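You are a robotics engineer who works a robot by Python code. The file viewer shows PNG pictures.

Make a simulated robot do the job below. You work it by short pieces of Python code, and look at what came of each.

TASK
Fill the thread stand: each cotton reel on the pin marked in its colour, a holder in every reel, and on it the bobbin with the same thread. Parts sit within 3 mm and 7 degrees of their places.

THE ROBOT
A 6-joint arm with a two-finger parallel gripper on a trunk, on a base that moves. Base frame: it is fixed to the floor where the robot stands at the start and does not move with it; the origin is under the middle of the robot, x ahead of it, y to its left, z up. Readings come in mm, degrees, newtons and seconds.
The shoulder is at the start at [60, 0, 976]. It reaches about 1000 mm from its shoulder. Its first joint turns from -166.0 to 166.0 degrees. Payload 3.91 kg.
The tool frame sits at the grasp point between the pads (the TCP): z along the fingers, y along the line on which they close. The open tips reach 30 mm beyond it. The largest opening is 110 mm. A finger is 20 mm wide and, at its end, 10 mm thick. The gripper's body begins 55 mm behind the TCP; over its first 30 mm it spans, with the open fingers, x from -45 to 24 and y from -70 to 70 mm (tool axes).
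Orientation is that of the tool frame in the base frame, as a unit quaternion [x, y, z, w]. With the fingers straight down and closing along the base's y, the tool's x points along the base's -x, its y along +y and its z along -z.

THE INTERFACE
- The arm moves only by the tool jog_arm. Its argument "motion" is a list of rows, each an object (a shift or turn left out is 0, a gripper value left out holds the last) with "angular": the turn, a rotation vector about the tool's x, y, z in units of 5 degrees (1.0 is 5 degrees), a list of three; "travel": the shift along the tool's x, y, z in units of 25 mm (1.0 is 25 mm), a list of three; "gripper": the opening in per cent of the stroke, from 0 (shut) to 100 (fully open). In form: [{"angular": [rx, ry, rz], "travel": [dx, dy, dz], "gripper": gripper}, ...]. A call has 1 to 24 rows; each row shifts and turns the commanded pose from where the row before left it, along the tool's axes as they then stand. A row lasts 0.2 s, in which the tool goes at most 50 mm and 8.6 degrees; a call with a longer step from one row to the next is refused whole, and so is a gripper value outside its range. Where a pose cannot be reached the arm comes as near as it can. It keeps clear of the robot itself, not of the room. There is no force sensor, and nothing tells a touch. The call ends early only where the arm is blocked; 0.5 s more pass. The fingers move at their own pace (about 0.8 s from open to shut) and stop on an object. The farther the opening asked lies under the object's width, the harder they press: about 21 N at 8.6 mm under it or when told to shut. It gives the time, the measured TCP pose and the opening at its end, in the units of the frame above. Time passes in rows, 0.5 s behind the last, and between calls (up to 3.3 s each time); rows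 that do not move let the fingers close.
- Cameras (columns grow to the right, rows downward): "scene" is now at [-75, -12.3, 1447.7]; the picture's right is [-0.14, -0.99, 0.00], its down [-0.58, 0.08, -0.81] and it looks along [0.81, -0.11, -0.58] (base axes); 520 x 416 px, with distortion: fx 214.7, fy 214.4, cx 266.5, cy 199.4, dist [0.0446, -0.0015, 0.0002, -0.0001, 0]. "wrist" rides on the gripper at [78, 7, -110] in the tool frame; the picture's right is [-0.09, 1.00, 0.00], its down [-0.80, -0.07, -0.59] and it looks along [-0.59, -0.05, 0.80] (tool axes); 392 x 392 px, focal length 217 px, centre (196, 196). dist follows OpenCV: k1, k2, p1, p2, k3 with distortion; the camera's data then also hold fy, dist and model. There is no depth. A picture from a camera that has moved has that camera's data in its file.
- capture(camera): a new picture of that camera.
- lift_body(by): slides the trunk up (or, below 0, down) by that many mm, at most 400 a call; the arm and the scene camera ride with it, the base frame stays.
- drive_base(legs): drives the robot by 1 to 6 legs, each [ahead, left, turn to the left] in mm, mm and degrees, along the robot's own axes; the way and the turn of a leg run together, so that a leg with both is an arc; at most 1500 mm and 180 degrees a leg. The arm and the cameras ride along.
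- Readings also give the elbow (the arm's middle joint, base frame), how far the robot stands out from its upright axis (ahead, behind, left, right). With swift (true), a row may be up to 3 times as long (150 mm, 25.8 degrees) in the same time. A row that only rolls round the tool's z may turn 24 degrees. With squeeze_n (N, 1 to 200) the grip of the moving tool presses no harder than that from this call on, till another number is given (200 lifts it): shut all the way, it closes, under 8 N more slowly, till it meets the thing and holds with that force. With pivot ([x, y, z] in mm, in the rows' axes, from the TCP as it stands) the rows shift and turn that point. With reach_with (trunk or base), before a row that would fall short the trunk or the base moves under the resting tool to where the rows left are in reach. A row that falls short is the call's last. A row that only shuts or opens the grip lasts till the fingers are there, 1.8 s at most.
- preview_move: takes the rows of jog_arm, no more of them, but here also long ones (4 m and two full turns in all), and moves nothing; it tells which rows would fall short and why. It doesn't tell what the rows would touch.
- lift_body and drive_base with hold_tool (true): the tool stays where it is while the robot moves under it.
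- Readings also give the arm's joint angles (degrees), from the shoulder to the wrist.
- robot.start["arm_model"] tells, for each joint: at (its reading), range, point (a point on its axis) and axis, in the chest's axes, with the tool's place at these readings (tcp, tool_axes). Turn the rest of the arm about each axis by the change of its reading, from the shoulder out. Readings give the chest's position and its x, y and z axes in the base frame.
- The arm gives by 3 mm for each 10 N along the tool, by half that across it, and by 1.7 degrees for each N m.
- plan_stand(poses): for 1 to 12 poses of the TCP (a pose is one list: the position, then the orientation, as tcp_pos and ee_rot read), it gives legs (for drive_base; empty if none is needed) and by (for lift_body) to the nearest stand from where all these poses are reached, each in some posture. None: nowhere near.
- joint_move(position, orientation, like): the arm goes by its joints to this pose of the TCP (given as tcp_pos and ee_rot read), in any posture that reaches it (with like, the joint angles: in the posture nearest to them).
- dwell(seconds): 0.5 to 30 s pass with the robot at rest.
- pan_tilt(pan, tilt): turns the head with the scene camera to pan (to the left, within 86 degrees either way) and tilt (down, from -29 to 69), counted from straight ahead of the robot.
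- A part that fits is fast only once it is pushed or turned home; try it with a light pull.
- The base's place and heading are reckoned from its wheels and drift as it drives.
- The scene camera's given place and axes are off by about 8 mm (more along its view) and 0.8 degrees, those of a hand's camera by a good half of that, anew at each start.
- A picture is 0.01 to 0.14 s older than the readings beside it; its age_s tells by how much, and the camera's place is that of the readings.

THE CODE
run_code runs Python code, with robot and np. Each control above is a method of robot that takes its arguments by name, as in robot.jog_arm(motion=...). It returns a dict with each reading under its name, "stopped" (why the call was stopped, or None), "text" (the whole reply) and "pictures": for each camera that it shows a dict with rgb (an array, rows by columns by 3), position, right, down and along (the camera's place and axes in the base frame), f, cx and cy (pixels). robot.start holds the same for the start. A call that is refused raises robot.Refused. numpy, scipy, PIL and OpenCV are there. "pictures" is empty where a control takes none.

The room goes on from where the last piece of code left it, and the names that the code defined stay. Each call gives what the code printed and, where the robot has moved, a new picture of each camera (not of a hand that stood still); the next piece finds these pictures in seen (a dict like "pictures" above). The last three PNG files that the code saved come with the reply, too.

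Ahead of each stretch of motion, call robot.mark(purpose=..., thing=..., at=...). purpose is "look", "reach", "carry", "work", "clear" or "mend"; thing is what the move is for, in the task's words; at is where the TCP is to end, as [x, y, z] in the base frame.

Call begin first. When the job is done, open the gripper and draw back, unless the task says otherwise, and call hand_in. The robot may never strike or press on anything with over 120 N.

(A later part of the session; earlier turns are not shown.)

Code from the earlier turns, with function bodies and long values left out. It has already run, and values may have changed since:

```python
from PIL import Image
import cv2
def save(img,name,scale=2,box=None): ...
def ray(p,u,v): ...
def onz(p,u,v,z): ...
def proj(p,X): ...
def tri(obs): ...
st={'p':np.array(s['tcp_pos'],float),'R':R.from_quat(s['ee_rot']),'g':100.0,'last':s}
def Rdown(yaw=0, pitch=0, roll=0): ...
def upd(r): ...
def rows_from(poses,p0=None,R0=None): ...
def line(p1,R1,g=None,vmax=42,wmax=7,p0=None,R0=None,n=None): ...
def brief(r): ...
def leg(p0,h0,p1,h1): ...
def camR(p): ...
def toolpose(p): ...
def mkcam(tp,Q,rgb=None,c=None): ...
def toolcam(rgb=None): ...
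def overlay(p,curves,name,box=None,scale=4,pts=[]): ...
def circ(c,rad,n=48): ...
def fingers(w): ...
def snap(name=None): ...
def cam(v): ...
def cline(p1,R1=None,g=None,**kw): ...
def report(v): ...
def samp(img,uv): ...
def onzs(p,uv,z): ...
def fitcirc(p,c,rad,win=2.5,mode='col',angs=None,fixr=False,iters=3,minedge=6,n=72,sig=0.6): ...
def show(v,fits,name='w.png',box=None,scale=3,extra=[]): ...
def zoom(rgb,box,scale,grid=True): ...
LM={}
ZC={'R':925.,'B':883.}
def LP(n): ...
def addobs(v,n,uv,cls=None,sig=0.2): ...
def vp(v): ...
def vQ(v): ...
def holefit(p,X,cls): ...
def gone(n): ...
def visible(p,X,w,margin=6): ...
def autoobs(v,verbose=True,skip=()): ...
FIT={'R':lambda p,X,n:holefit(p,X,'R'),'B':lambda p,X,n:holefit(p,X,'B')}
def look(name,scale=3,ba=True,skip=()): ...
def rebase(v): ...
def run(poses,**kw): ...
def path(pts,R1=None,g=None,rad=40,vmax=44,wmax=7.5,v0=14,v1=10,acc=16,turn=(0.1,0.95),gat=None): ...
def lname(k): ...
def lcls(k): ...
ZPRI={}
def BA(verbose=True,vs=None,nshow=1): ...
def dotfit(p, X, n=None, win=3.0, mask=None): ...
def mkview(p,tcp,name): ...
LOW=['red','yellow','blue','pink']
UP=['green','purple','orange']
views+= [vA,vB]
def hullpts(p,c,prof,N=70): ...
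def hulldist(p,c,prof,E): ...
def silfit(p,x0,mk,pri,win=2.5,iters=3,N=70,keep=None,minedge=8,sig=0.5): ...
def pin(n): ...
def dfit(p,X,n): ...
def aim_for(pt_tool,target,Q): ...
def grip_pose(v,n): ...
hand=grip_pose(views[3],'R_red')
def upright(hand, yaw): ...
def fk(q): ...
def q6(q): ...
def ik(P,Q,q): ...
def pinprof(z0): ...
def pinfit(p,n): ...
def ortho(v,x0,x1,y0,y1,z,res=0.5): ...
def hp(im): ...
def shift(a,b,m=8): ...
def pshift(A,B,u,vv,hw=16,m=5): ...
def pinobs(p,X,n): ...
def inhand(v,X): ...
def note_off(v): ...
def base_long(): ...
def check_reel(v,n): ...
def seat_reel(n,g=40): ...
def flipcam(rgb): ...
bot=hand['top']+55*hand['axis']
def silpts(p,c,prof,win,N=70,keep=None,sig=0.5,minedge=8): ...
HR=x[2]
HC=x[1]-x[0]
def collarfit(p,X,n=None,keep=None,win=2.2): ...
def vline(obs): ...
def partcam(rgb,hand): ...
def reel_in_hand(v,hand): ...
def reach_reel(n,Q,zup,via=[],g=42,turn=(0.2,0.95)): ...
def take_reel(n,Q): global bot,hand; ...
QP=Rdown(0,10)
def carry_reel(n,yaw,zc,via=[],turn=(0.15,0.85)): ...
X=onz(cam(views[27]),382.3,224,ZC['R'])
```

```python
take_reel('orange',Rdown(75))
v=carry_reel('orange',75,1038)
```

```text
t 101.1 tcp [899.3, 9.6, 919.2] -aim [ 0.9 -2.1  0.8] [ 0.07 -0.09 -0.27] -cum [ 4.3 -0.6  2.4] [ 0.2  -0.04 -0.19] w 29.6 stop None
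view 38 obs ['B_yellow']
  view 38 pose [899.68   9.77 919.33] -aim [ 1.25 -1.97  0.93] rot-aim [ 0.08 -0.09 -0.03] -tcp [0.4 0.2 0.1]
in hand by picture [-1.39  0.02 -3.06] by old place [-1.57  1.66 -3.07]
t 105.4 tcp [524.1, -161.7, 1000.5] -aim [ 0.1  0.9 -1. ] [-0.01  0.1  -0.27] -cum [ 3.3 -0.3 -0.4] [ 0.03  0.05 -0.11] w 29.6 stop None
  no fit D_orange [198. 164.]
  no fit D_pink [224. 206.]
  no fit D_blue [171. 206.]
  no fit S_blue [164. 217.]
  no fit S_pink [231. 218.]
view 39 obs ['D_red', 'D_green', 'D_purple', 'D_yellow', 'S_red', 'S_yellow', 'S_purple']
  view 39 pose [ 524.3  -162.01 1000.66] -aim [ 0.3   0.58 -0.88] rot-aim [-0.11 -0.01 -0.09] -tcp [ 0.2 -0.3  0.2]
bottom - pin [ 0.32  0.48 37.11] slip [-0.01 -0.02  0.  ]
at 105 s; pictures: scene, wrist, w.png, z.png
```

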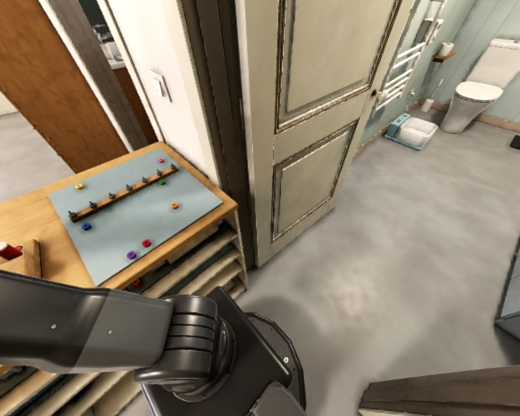

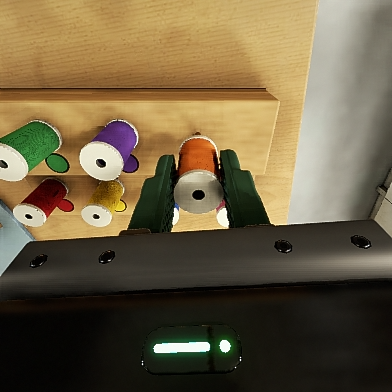

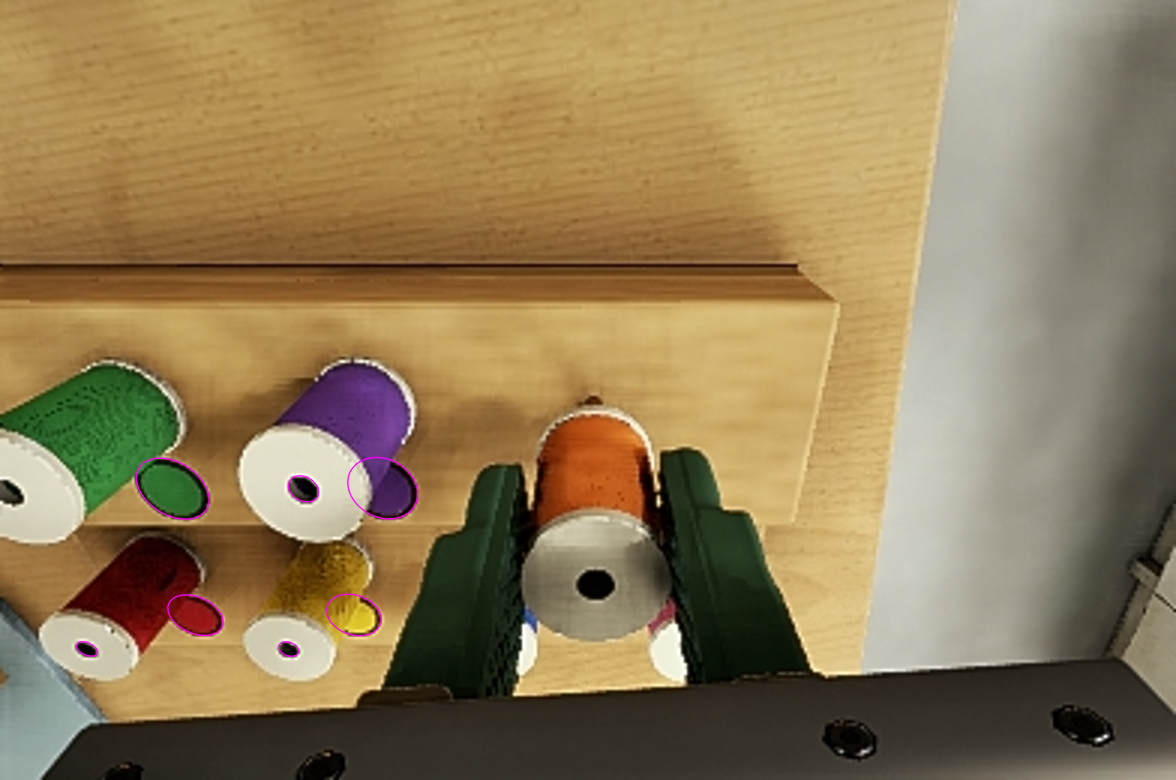

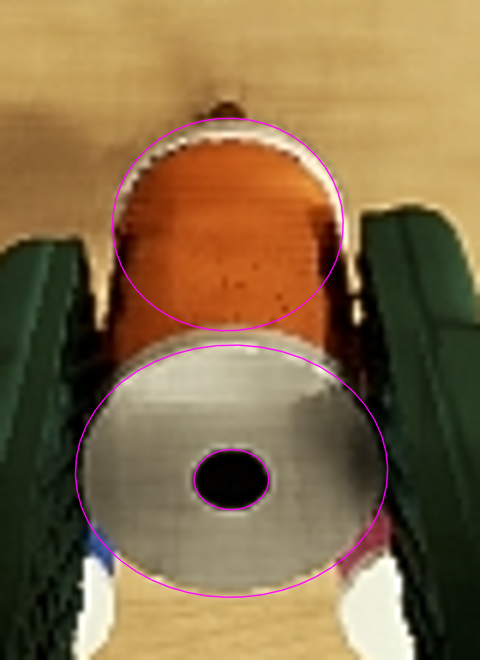

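```python
v=seat_reel('orange')
def reach_holder(k,Q,zup,via=[],g=31,turn=(0.2,0.9)):
    n='H_%d'%k;X=LP(n);base_long();c=st['cp']
    T=X+[0,0,7]-Q.apply([0,0,30])
    robot.mark(purpose='reach',thing='holder',at=list(T-[0,0,13]))
    P=path([[c[0],c[1],zup]]+via+[T+[0,0,50],T],Q,g,rad=[28]+[60]*len(via)+[30],turn=turn,gat=40,v1=7)
    t=robot.preview_move(motion=rows_from(P,st['cp'],st['cR']))['text'];assert 'every row is in reach' in t,t
    run(P)
    v=look('pre '+n)
    print('collar top in tool frame',inhand(v,LP(n)).round(2),'seen' if n in v['obs'] else 'NOT SEEN')
    Image.fromarray(zoom(v['rgb'],(165,120,235,200),10,False)).save('z.png')
    return v
for n in LOW+UP: print(n,(LP('S_'+n)-pin(n)).round(2))
v=reach_holder(0,Rdown(75),1025,via=[[760,-140,1020]])
```

```text
t 107.5 tcp [526.2, -163.6, 964.8] -aim [ 2.2 -1.1  1. ] [ 0.1   0.1  -0.19] -cum [ 5.8 -1.7  0.8] [ 0.03  0.05 -0.11] w 29.6 stop None
  no fit D_orange [200. 184.]
  no fit D_blue [169. 225.]
  no fit D_yellow [111. 225.]
view 40 obs ['D_red', 'D_green', 'D_purple', 'S_purple']
  view 40 pose [ 525.04 -162.82  964.65] -aim [ 1.07 -0.34  0.9 ] rot-aim [-0.    0.05 -0.03] -tcp [-1.2  0.8 -0.2]
bottom - pin [ 1.03 -0.34  1.1 ] slip [-0.01  0.01  0.  ]
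t 108.3 tcp [524.8, -164.2, 964.3] -aim [-0.2 -1.4 -0.3] [-0.1  -0.24 -0.09] -cum [ 4.4 -2.3  0.3] [-0.17 -0.25 -0.04] w 44.4 stop None
  no fit D_purple [119. 185.]
  no fit D_orange [199. 185.]
  no fit D_blue [169. 225.]
  no fit D_yellow [110. 225.]
view 41 obs ['D_red', 'D_green', 'S_purple']
  view 41 pose [ 525.22 -163.66  964.9 ] -aim [ 0.17 -0.84  0.25] rot-aim [-0.06 -0.05  0.01] -tcp [0.4 0.5 0.6]
top - pin [ 0.56 -0.57 54.95] 3.57
red [ 0.28 -0.4  54.93]
yellow [ 0.42 -0.35 54.93]
blue [-0.37 -0.03 54.93]
pink [ 0.61  0.42 54.93]
green [ 0.35  0.34 54.97]
purple [-0.48 -0.01 54.97]
orange [ 0.52 -0.55 54.97]
t 111.9 tcp [862.7, -129.6, 930.8] -aim [-1.6 -0.6  1.4] [ 0.27  0.21 -0.21] -cum [1.4 0.4 2.6] [ 0.29  0.17 -0.02] w 34.1 stop None
view 42 obs ['B_blue', 'H_0', 'H_1', 'H_2']
  view 42 pose [ 863.57 -130.13  930.49] -aim [-0.77 -1.11  1.13] rot-aim [ 0.27  0.21 -0.17] -tcp [ 0.9 -0.5 -0.3]
collar top in tool frame [-1.17 -0.61 38.1 ] seen
at 112 s; pictures: scene, wrist, w.png, z.png
```

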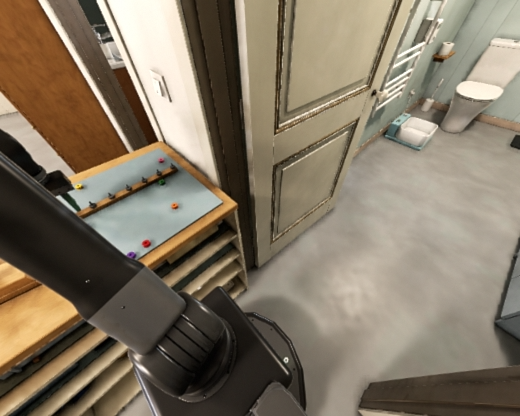

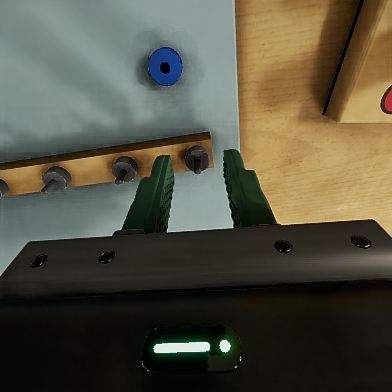

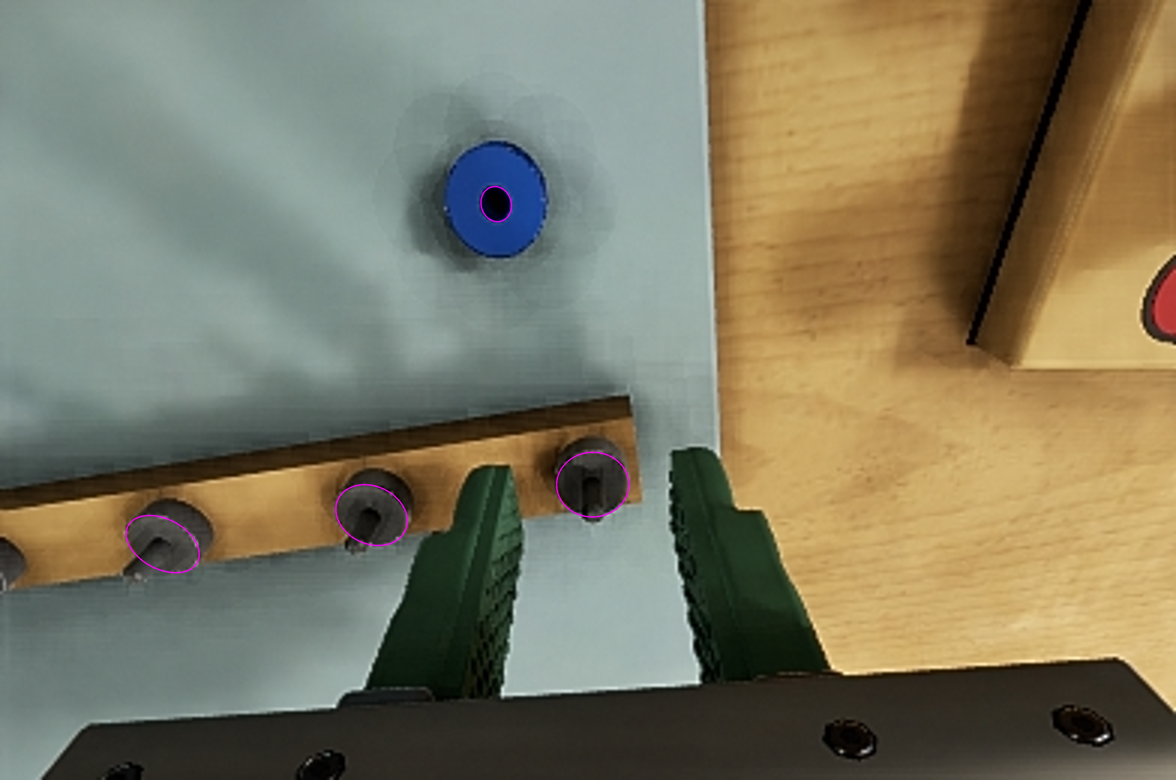

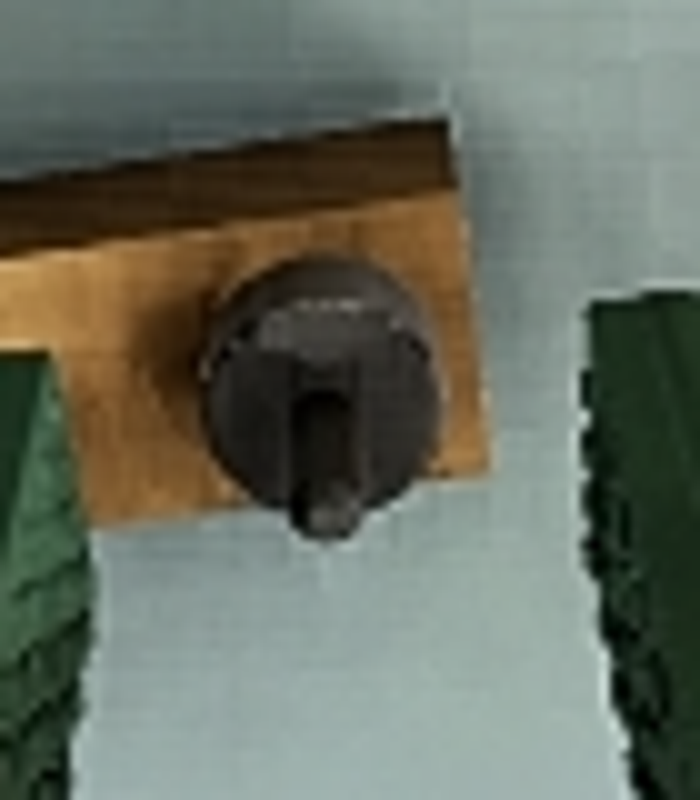

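```python
def take_holder(k,Q=None,depth=6.0):
    global hand
    n='H_%d'%k;v=views[-1];assert n in v['obs'];rebase(v);note_off(v);X=LP(n);Q=Q or vQ(v)
    T=X-[0,0,depth]-Q.apply([0,0,30])
    P=path([T],Q,None,vmax=8,v1=5);P.append((P[-1][0],P[-1][1],0))
    run(P);gone(n)
    v=look('grip '+n);Qi=vQ(v).inv();hand=dict(top=inhand(v,X),axis=Qi.apply([0,0,-1]));hand['axis'][1]=0
    print('by old place',hand['top'].round(2));return v
def holder_overlay(v,hand,name='z.png',box=(165,120,235,200),L=15):
    pf,F=partcam(v['rgb'],hand);c=F.apply(hand['top'])
    cs=[circ(c,HR),circ(c-[0,0,HC],HR),circ(c+[0,0,14],2.5),circ(c+[0,0,18],1.4)]
    a=overlay(pf,cs,None,box,10);b=zoom(v['rgb'],box,10,False)
    b=np.clip(255*(b/255.)**0.6,0,255).astype(np.uint8)
    Image.fromarray(np.hstack([a,b])).save(name)
v=take_holder(0)
holder_overlay(v,hand)
```

```text
t 113.4 tcp [865.7, -127.9, 915.6] -aim [ 1.3  1.2 -0.8] [-0.16  0.02 -0.03] -cum [3.5 1.1 1.5] [ 0.13  0.19 -0.02] w 16.7 stop None
view 43 obs ['B_blue', 'H_1', 'H_2']
  view 43 pose [ 865.1  -128.65  915.15] -aim [ 0.67  0.47 -1.24] rot-aim [-0.14 -0.02  0.06] -tcp [-0.6 -0.7 -0.4]
by old place [ 0.55  0.58 22.76]
at 113 s; pictures: scene, wrist, w.png, z.png
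```

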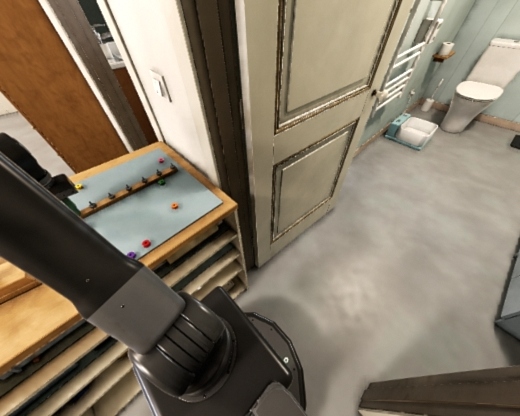

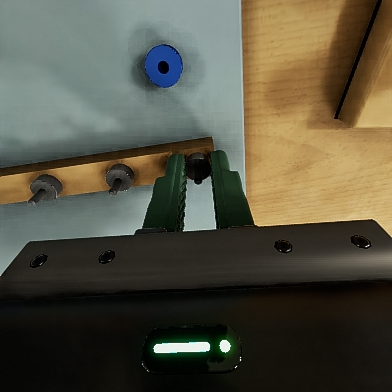

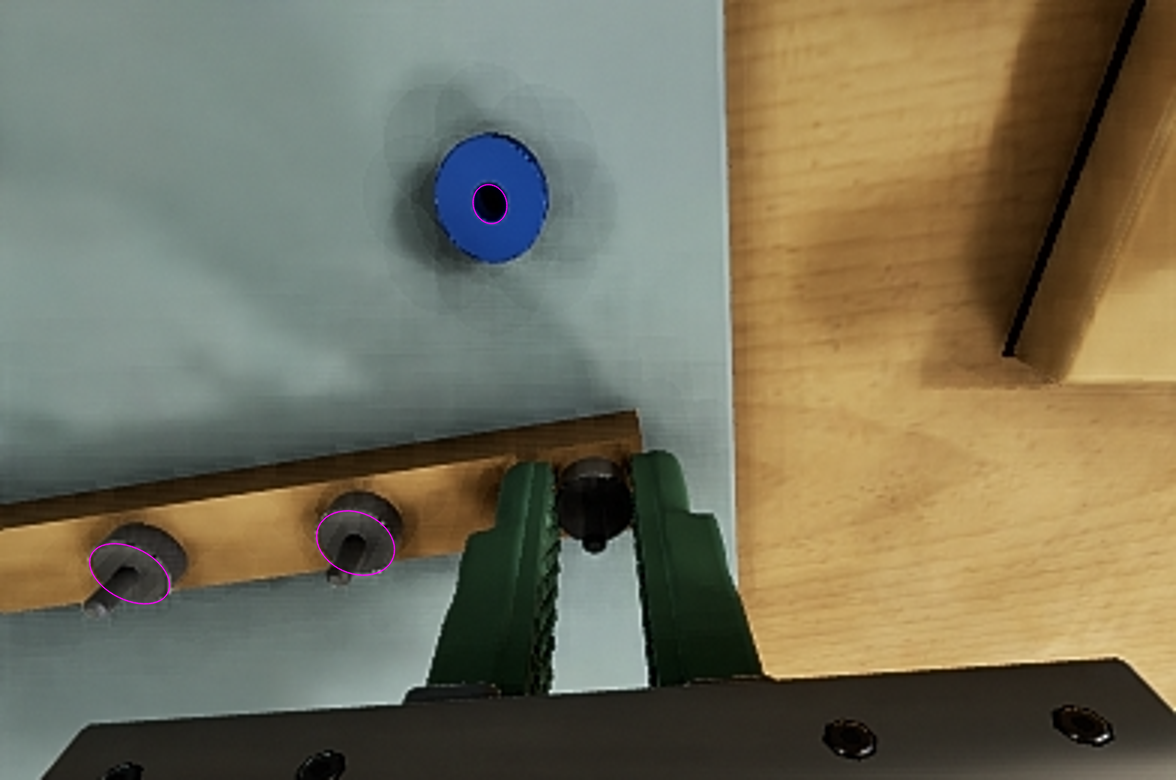

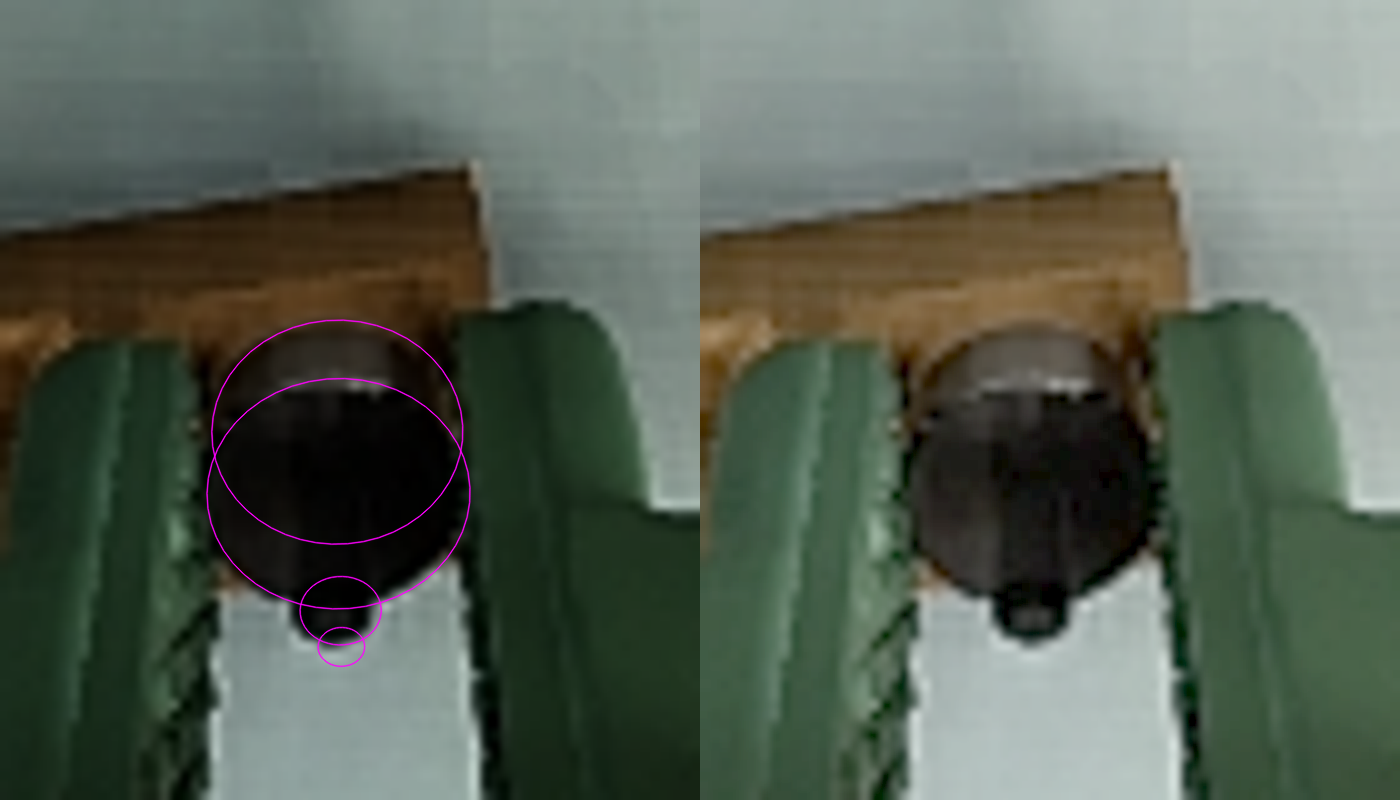

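```python
hand['top'][1]=0.0
def carry_holder(n,yaw,zc,hover=24,via=[],turn=(0.2,0.85)):
    base_long();Q=upright(hand,yaw);S=LP('S_'+n);cb=hand['top']+HC*hand['axis'];T=aim_for(cb,S+[0,0,hover],Q)
    robot.mark(purpose='carry',thing='holder into the %s cotton reel'%n,at=list(T-[0,0,hover]))
    c=st['cp'].copy();R0=st['cR'];zc2=max(zc,T[2]+25)
    P=[(c+[0,0,h],R0,0) for h in(3,9,18)]
    st['cp']=c+[0,0,18]
    P+=path([[c[0],c[1],zc]]+via+[[T[0],T[1],zc2],T],Q,0,rad=[65]+[60]*len(via)+[32],v0=24,v1=6,turn=turn)
    st['cp']=c
    t=robot.preview_move(motion=rows_from(P[:24],st['cp'],st['cR']))['text'];assert 'every row is in reach' in t,t
    assert len(P)<=24,len(P)
    run(P)
    v=look('holder at '+n,skip=['S_'+n])
    print('collar bottom - hole',(vp(v)+vQ(v).apply(cb)-LP('S_'+n)).round(2));return v
v=carry_holder('red',75,1010,hover=26)
holder_overlay(v,hand)
```

```text
t 116.2 tcp [716.1, -150.0, 993.9] -aim [ 0.2 -1.1 -0.1] [ 0.03  0.25 -0.21] -cum [ 3.4 -1.7  1.1] [ 0.11  0.23 -0.09] w 16.7 stop None
  no fit D_red [197. 153.]
view 44 obs ['B_blue', 'D_green', 'D_purple', 'D_blue', 'D_yellow', 'S_yellow', 'S_blue', 'H_1', 'S_green']
  view 44 pose [ 716.05 -149.64  993.65] -aim [ 0.1  -0.77 -0.38] rot-aim [ 0.08  0.15 -0.13] -tcp [-0.1  0.4 -0.3]
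collar bottom - hole [ 0.06 -0.73 25.64]
at 116 s; pictures: scene, wrist, w.png, z.png
```

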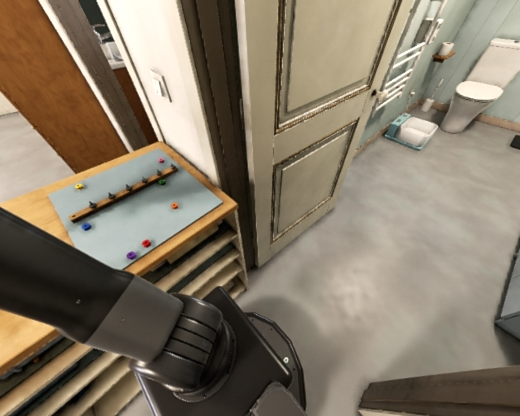

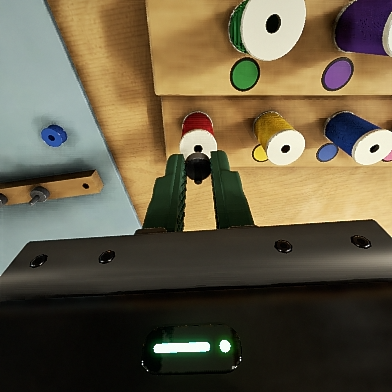

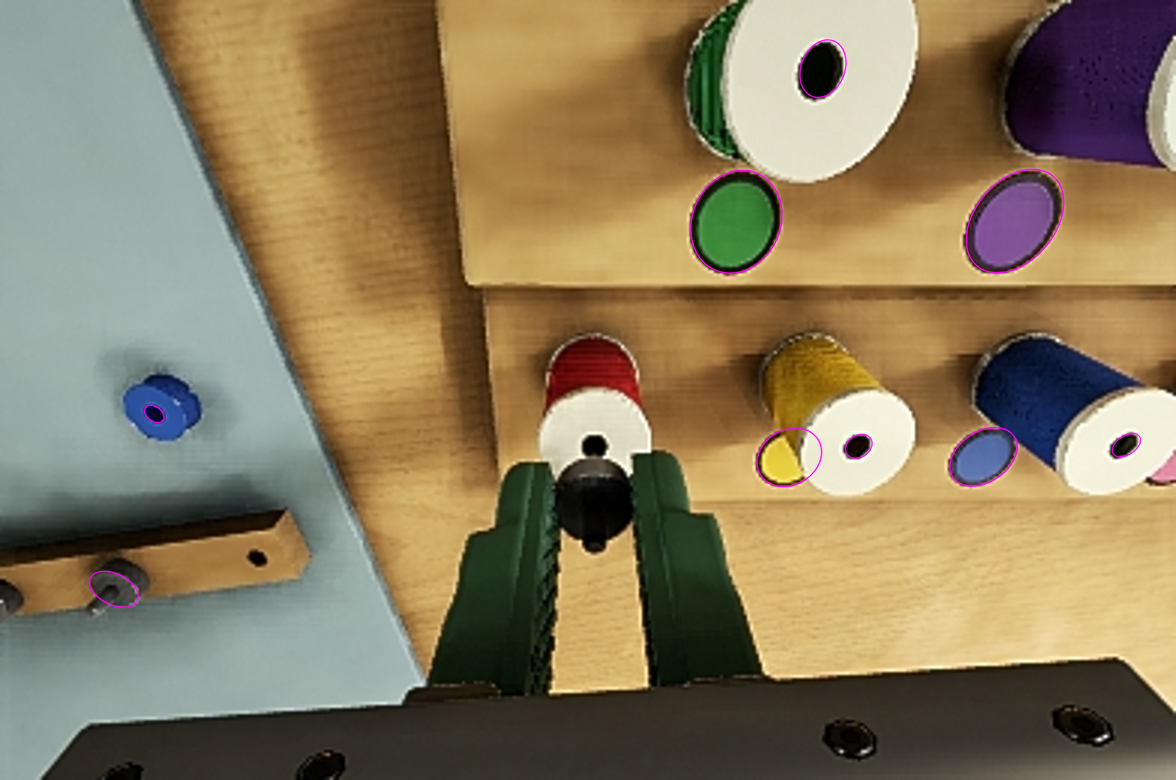

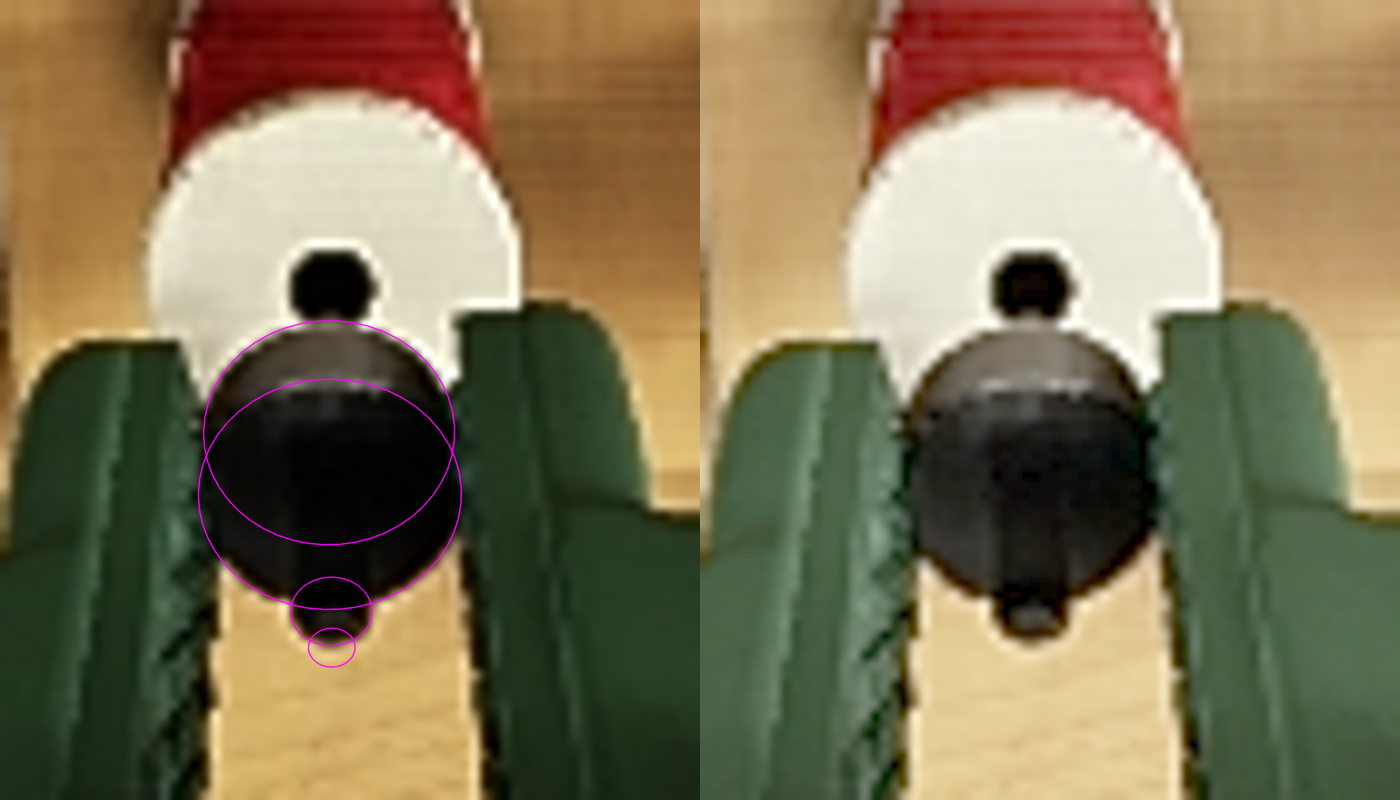

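```python
def hslip(v,vref):
    # shift of the held part in the picture, px
    A=cv2.cvtColor(vref['rgb'],cv2.COLOR_RGB2GRAY).astype(np.float32)
    return None
def seat_holder(n,push=-0.8):
    v=views[-1];rebase(v);note_off(v);Q=vQ(v);S=LP('S_'+n);cb=hand['top']+HC*hand['axis']
    h0=(vp(v)+Q.apply(cb))[2]-S[2]
    hs=[h0-0.45*(h0-16),17,14.5,12,8.5,5,2,push+0.7,push]
    run([(aim_for(cb,S+[0,0,h],Q),Q,0) for h in hs])
    gone('S_'+n)
    v=look('holder down '+n);B=vp(v)+vQ(v).apply(cb)-S
    print('collar bottom - hole',B.round(2));holder_overlay(v,hand);return v,B
h=holefit(cam(v),LP('S_red'),'R');print(h and (h['c']-LP('S_red'),h['r'],h['frac']))
v,B=seat_holder('red')
```

```text
(array([-0.18785368, -0.12514293,  0.        ]), np.float64(3.34731520519888), np.float64(0.85))
t 118.7 tcp [716.4, -148.8, 968.7] -aim [0.4 0.1 1.5] [ 0.11  0.08 -0.07] -cum [ 3.7 -1.2  2.3] [ 0.27  0.21 -0.09] w 16.7 stop None
  no fit D_red [198. 163.]
view 45 obs ['B_blue', 'D_green', 'D_purple', 'D_blue', 'D_yellow', 'S_yellow', 'H_1', 'S_green']
  view 45 pose [ 716.34 -149.15  967.76] -aim [ 0.35 -0.24  0.55] rot-aim [0.1  0.09 0.02] -tcp [-0.1 -0.3 -0.9]
collar bottom - hole [ 0.3  -0.18 -0.25]
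at 119 s; pictures: scene, wrist, w.png, z.png
```

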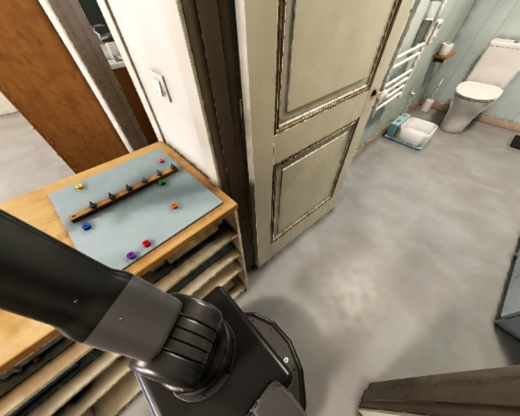

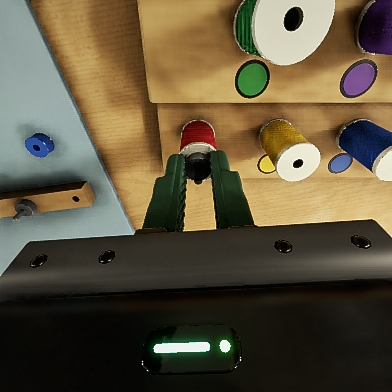

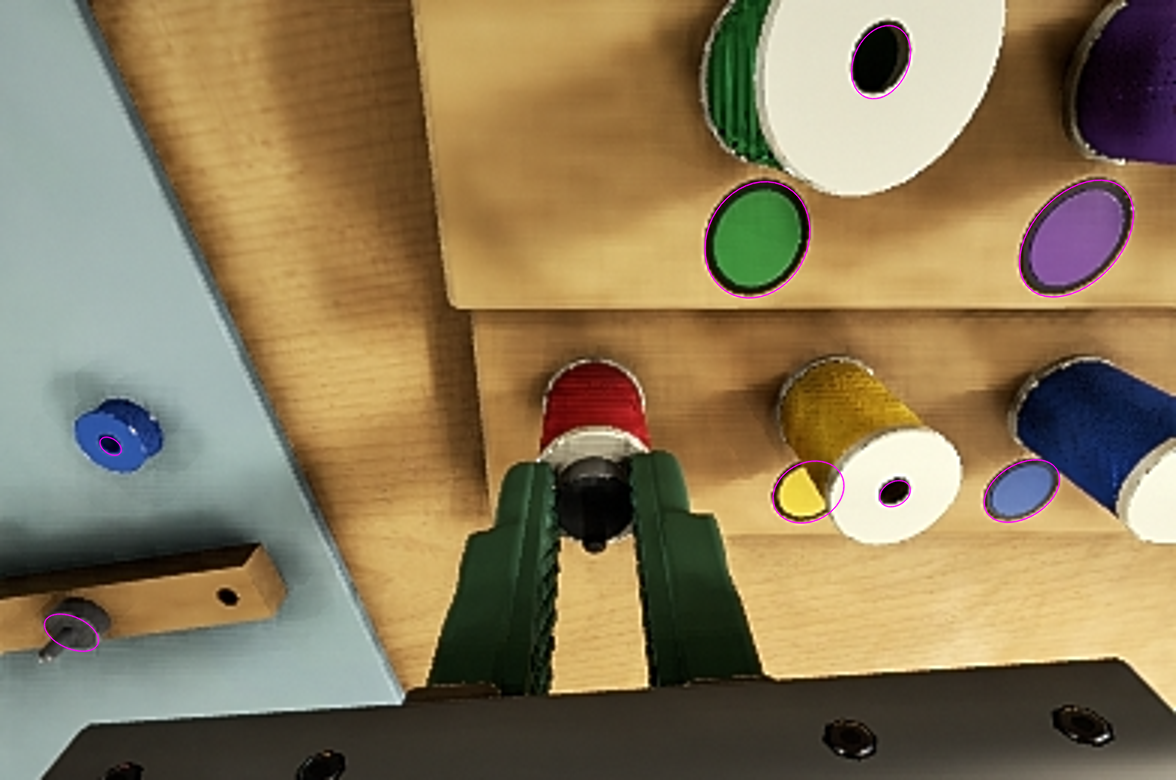

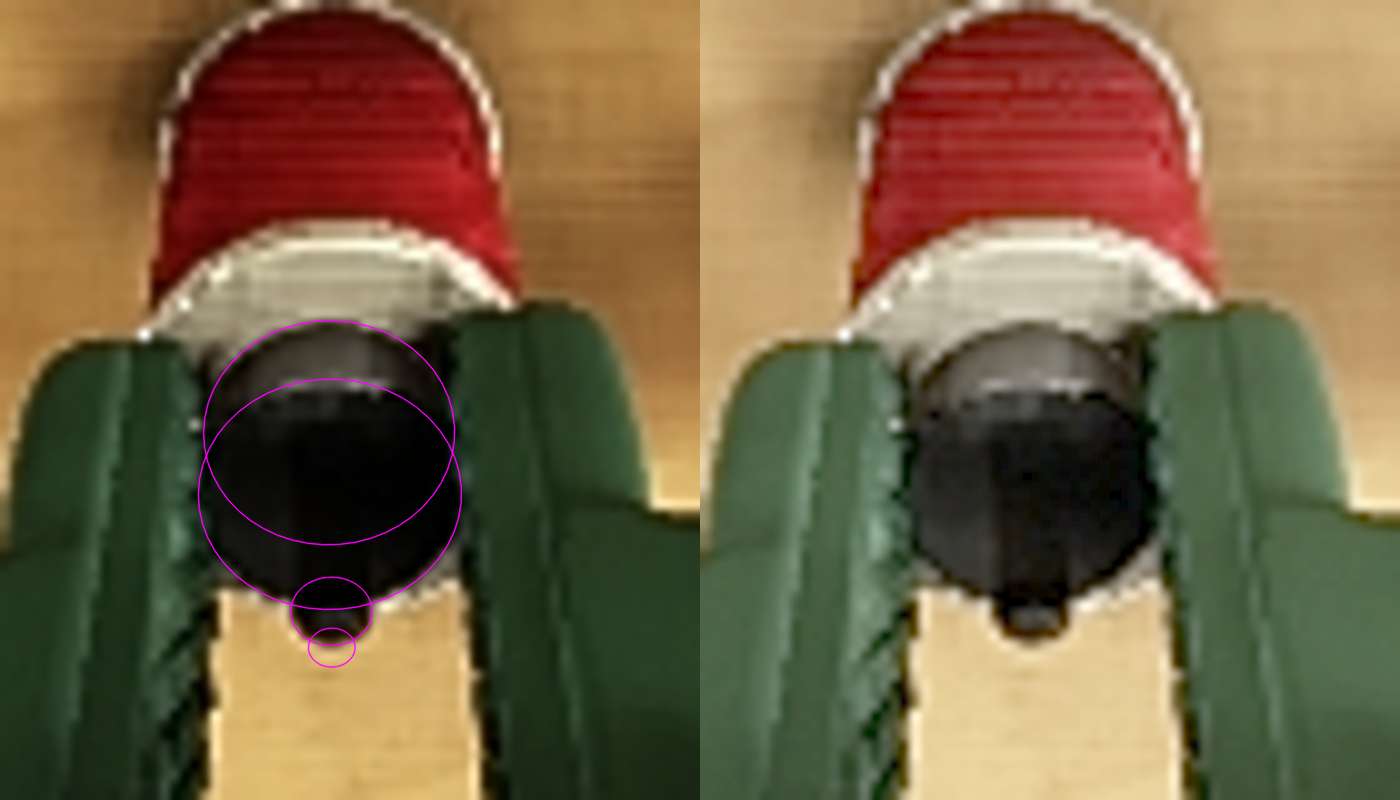

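```python
def holder_in_hand(v,hand):
    pf,F=partcam(v['rgb'],hand);c=F.apply(hand['top']);u0=proj(pf,c)[0]
    f=silfit(pf,[c[0],c[1],8.5],lambda x:[(c[2]-HC,x[2]),(c[2],x[2])],[5,0.3,0.3],win=2.0,keep=lambda uv:(np.abs(uv[:,0]-u0[0])<9.5)&~((np.abs(uv[:,0]-u0[0])<4.5)&(uv[:,1]>u0[1])),N=110)
    if f is None: return None
    return np.r_[f['x'][:2]-c[:2],f['x'][2],f['frac']].round(2)
for i in(43,44,45): print(holder_in_hand(views[i],hand))
ZC['KL']=ZC['SL']+HC;ZC['KU']=ZC['SU']+HC;ZPRI[('KU','KL')]=(30,0.2);FIT['K']=collarfit
def free_holder(n,g=31):
    v=views[-1];rebase(v);robot.mark(purpose='clear',thing='holder in the %s cotton reel'%n,at=list(st['cp']+[0,0,40]))
    run([(st['cp'],st['cR'],g)])
    v=look('holder free '+n);c='KL' if n in LOW else 'KU';S=LP('S_'+n)
    f=collarfit(cam(v),np.r_[S[:2],ZC[c]]);print('collar - hole',(f['c']-S).round(2),f['frac'])
    addobs(v,'K_'+n,f['uv'],c,0.3)
    holder_overlay(v,dict(top=inhand(v,f['c']),axis=vQ(v).inv().apply([0,0,-1])),'z2.png');return v
v=free_holder('red')
v=reach_holder(1,Rdown(75),1010)
```

```text
[ 0.09 -0.09  8.72  0.35]
[0.06 0.01 8.72 0.34]
[0.02 0.01 8.75 0.34]
t 119.6 tcp [717.3, -149.4, 966.2] -aim [ 1.  -0.3 -1.6] [-0.15  0.01 -0.1 ] -cum [ 4.6 -1.8 -0.2] [ 0.11  0.23 -0.09] w 33.7 stop None
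  no fit D_red [199. 165.]
view 46 obs ['B_blue', 'D_green', 'D_purple', 'D_blue', 'D_yellow', 'S_yellow', 'H_1', 'S_green']
  view 46 pose [ 717.06 -149.58  966.64] -aim [ 0.72 -0.43 -1.12] rot-aim [-0.16 -0.04  0.01] -tcp [-0.2 -0.2  0.4]
collar - hole [ 0.49 -0.45  8.68] 0.7285714285714285
t 122.2 tcp [917.9, -138.6, 928.5] -aim [-1.3  1.6 -0.9] [-0.04 -0.32 -0.11] -cum [2.4 1.3 0.1] [ 0.06 -0.25 -0.07] w 33.7 stop None
view 47 obs ['B_blue', 'H_1', 'H_2', 'H_3']
  view 47 pose [ 918.57 -139.56  928.72] -aim [-0.59  0.69 -0.65] rot-aim [-0.17 -0.25 -0.12] -tcp [ 0.7 -1.   0.2]
collar top in tool frame [ 0.43 -0.61 36.37] seen
at 122 s; pictures: scene, wrist, z2.png, w.png, z.png
```

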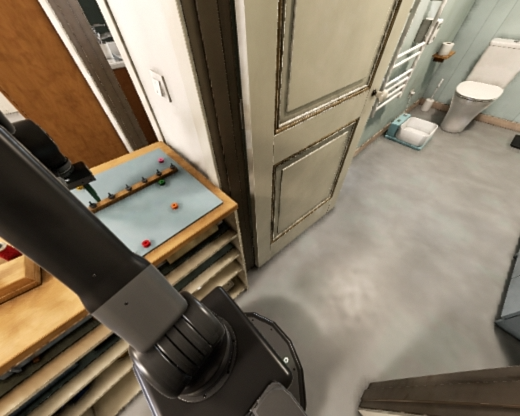

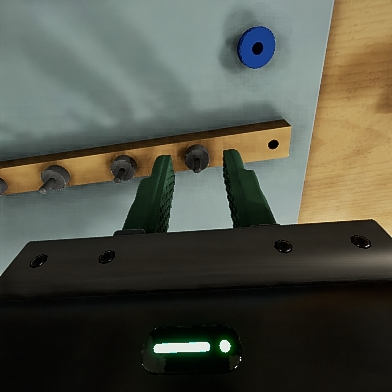

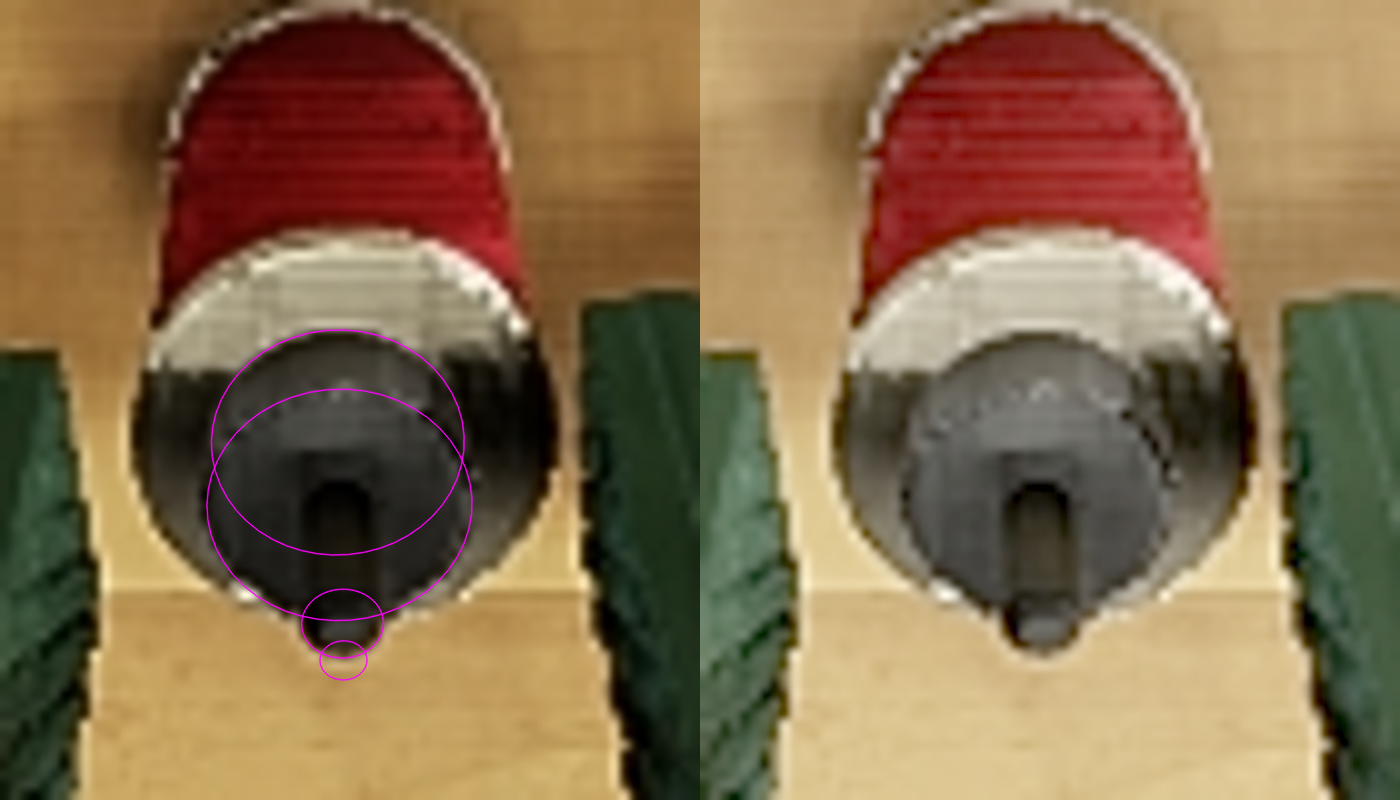

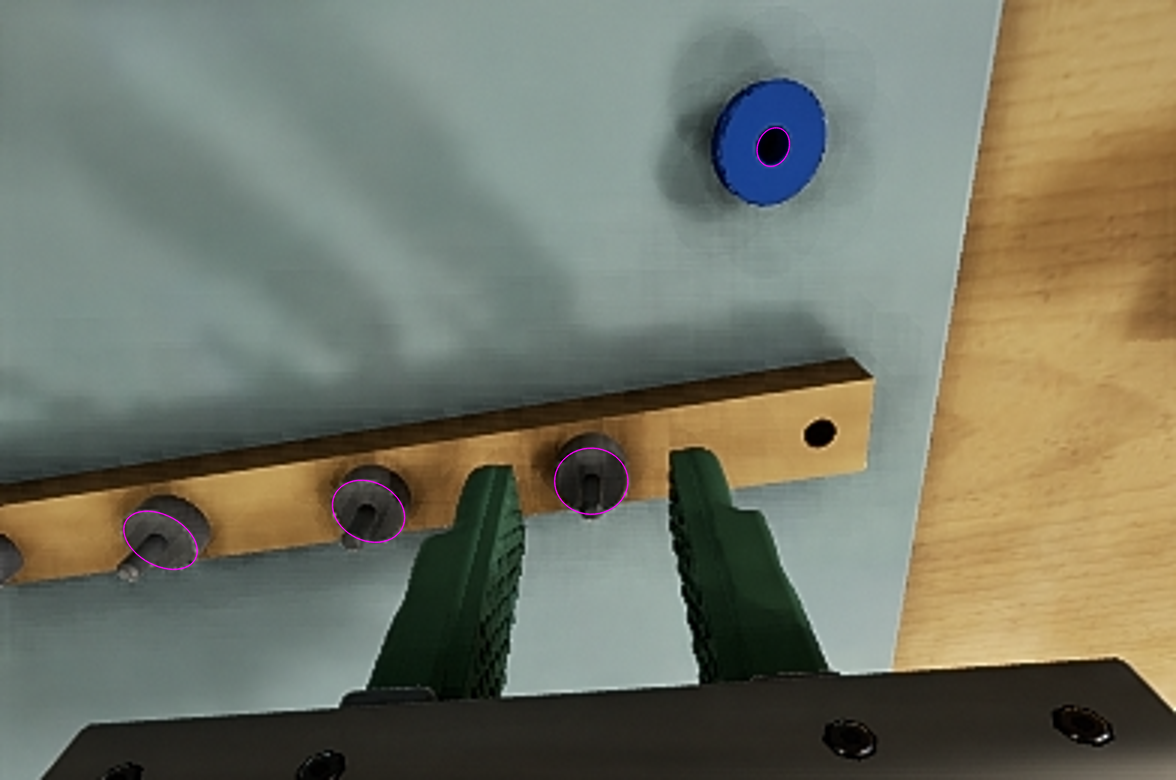

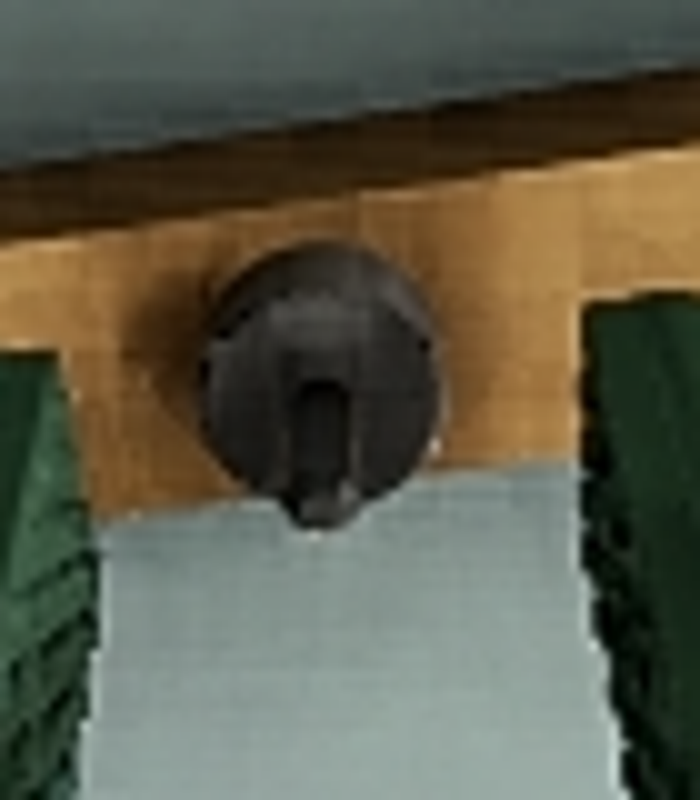

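```python
def update_holder(v):
    d=holder_in_hand(v,hand);print('in-hand fit',d)
    assert d is not None and np.abs(d[:2]).max()<1.3 and d[3]>0.2
    return d
def do_take_carry(k,n,zc,Q=None,turn=(0.2,0.85),depth=6.0):
    v=take_holder(k,Q,depth);assert 15.5<v['w']<18.5
    hand['top'][1]=0.0;print('in-hand fit at grip',holder_in_hand(v,hand))
    v=carry_holder(n,75,zc,hover=23,turn=turn);holder_overlay(v,hand);d=update_holder(v)
    F=upright(hand,0);hand['top']=hand['top']+F.inv().apply([d[0],d[1],0]);return v
def do_seat(n):
    v,B=seat_holder(n);d=update_holder(v);assert abs(B[2])<1.8 and np.abs(d[:2]).max()<0.6
    return free_holder(n)
v=do_take_carry(1,'yellow',1022)
```

```text
t 123.6 tcp [919.8, -139.5, 918.7] -aim [0.7 0.6 2.3] [0.06 0.02 0.01] -cum [3.8 1.  2.6] [-0.01 -0.16 -0.07] w 16.5 stop None
view 48 obs ['B_blue', 'H_2', 'H_3']
  view 48 pose [ 919.5  -140.    917.37] -aim [0.42 0.15 1.01] rot-aim [-0.06  0.02  0.03] -tcp [-0.3 -0.5 -1.3]
by old place [ 0.23  0.35 25.01]
in-hand fit at grip [0.17 0.05 8.73 0.35]
t 126.7 tcp [649.6, -125.8, 992.4] -aim [-0.8 -1.1 -0.9] [ 0.05 -0.27 -0.11] -cum [ 2.7 -1.8  0.1] [ 0.09 -0.25 -0.1 ] w 16.5 stop None
  no fit D_yellow [199. 154.]
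view 49 obs ['D_red', 'D_green', 'D_purple', 'D_orange', 'D_pink', 'D_blue', 'S_blue', 'S_pink', 'S_green', 'S_purple', 'K_red']
  view 49 pose [ 650.05 -125.94  993.55] -aim [-0.38 -1.22  0.25] rot-aim [ 0.03 -0.3  -0.11] -tcp [ 0.5 -0.1  1.1]
collar bottom - hole [-0.2  -1.19 23.24]
in-hand fit [0.17 0.07 8.76 0.34]
at 127 s; pictures: scene, wrist, w.png, z.png
```

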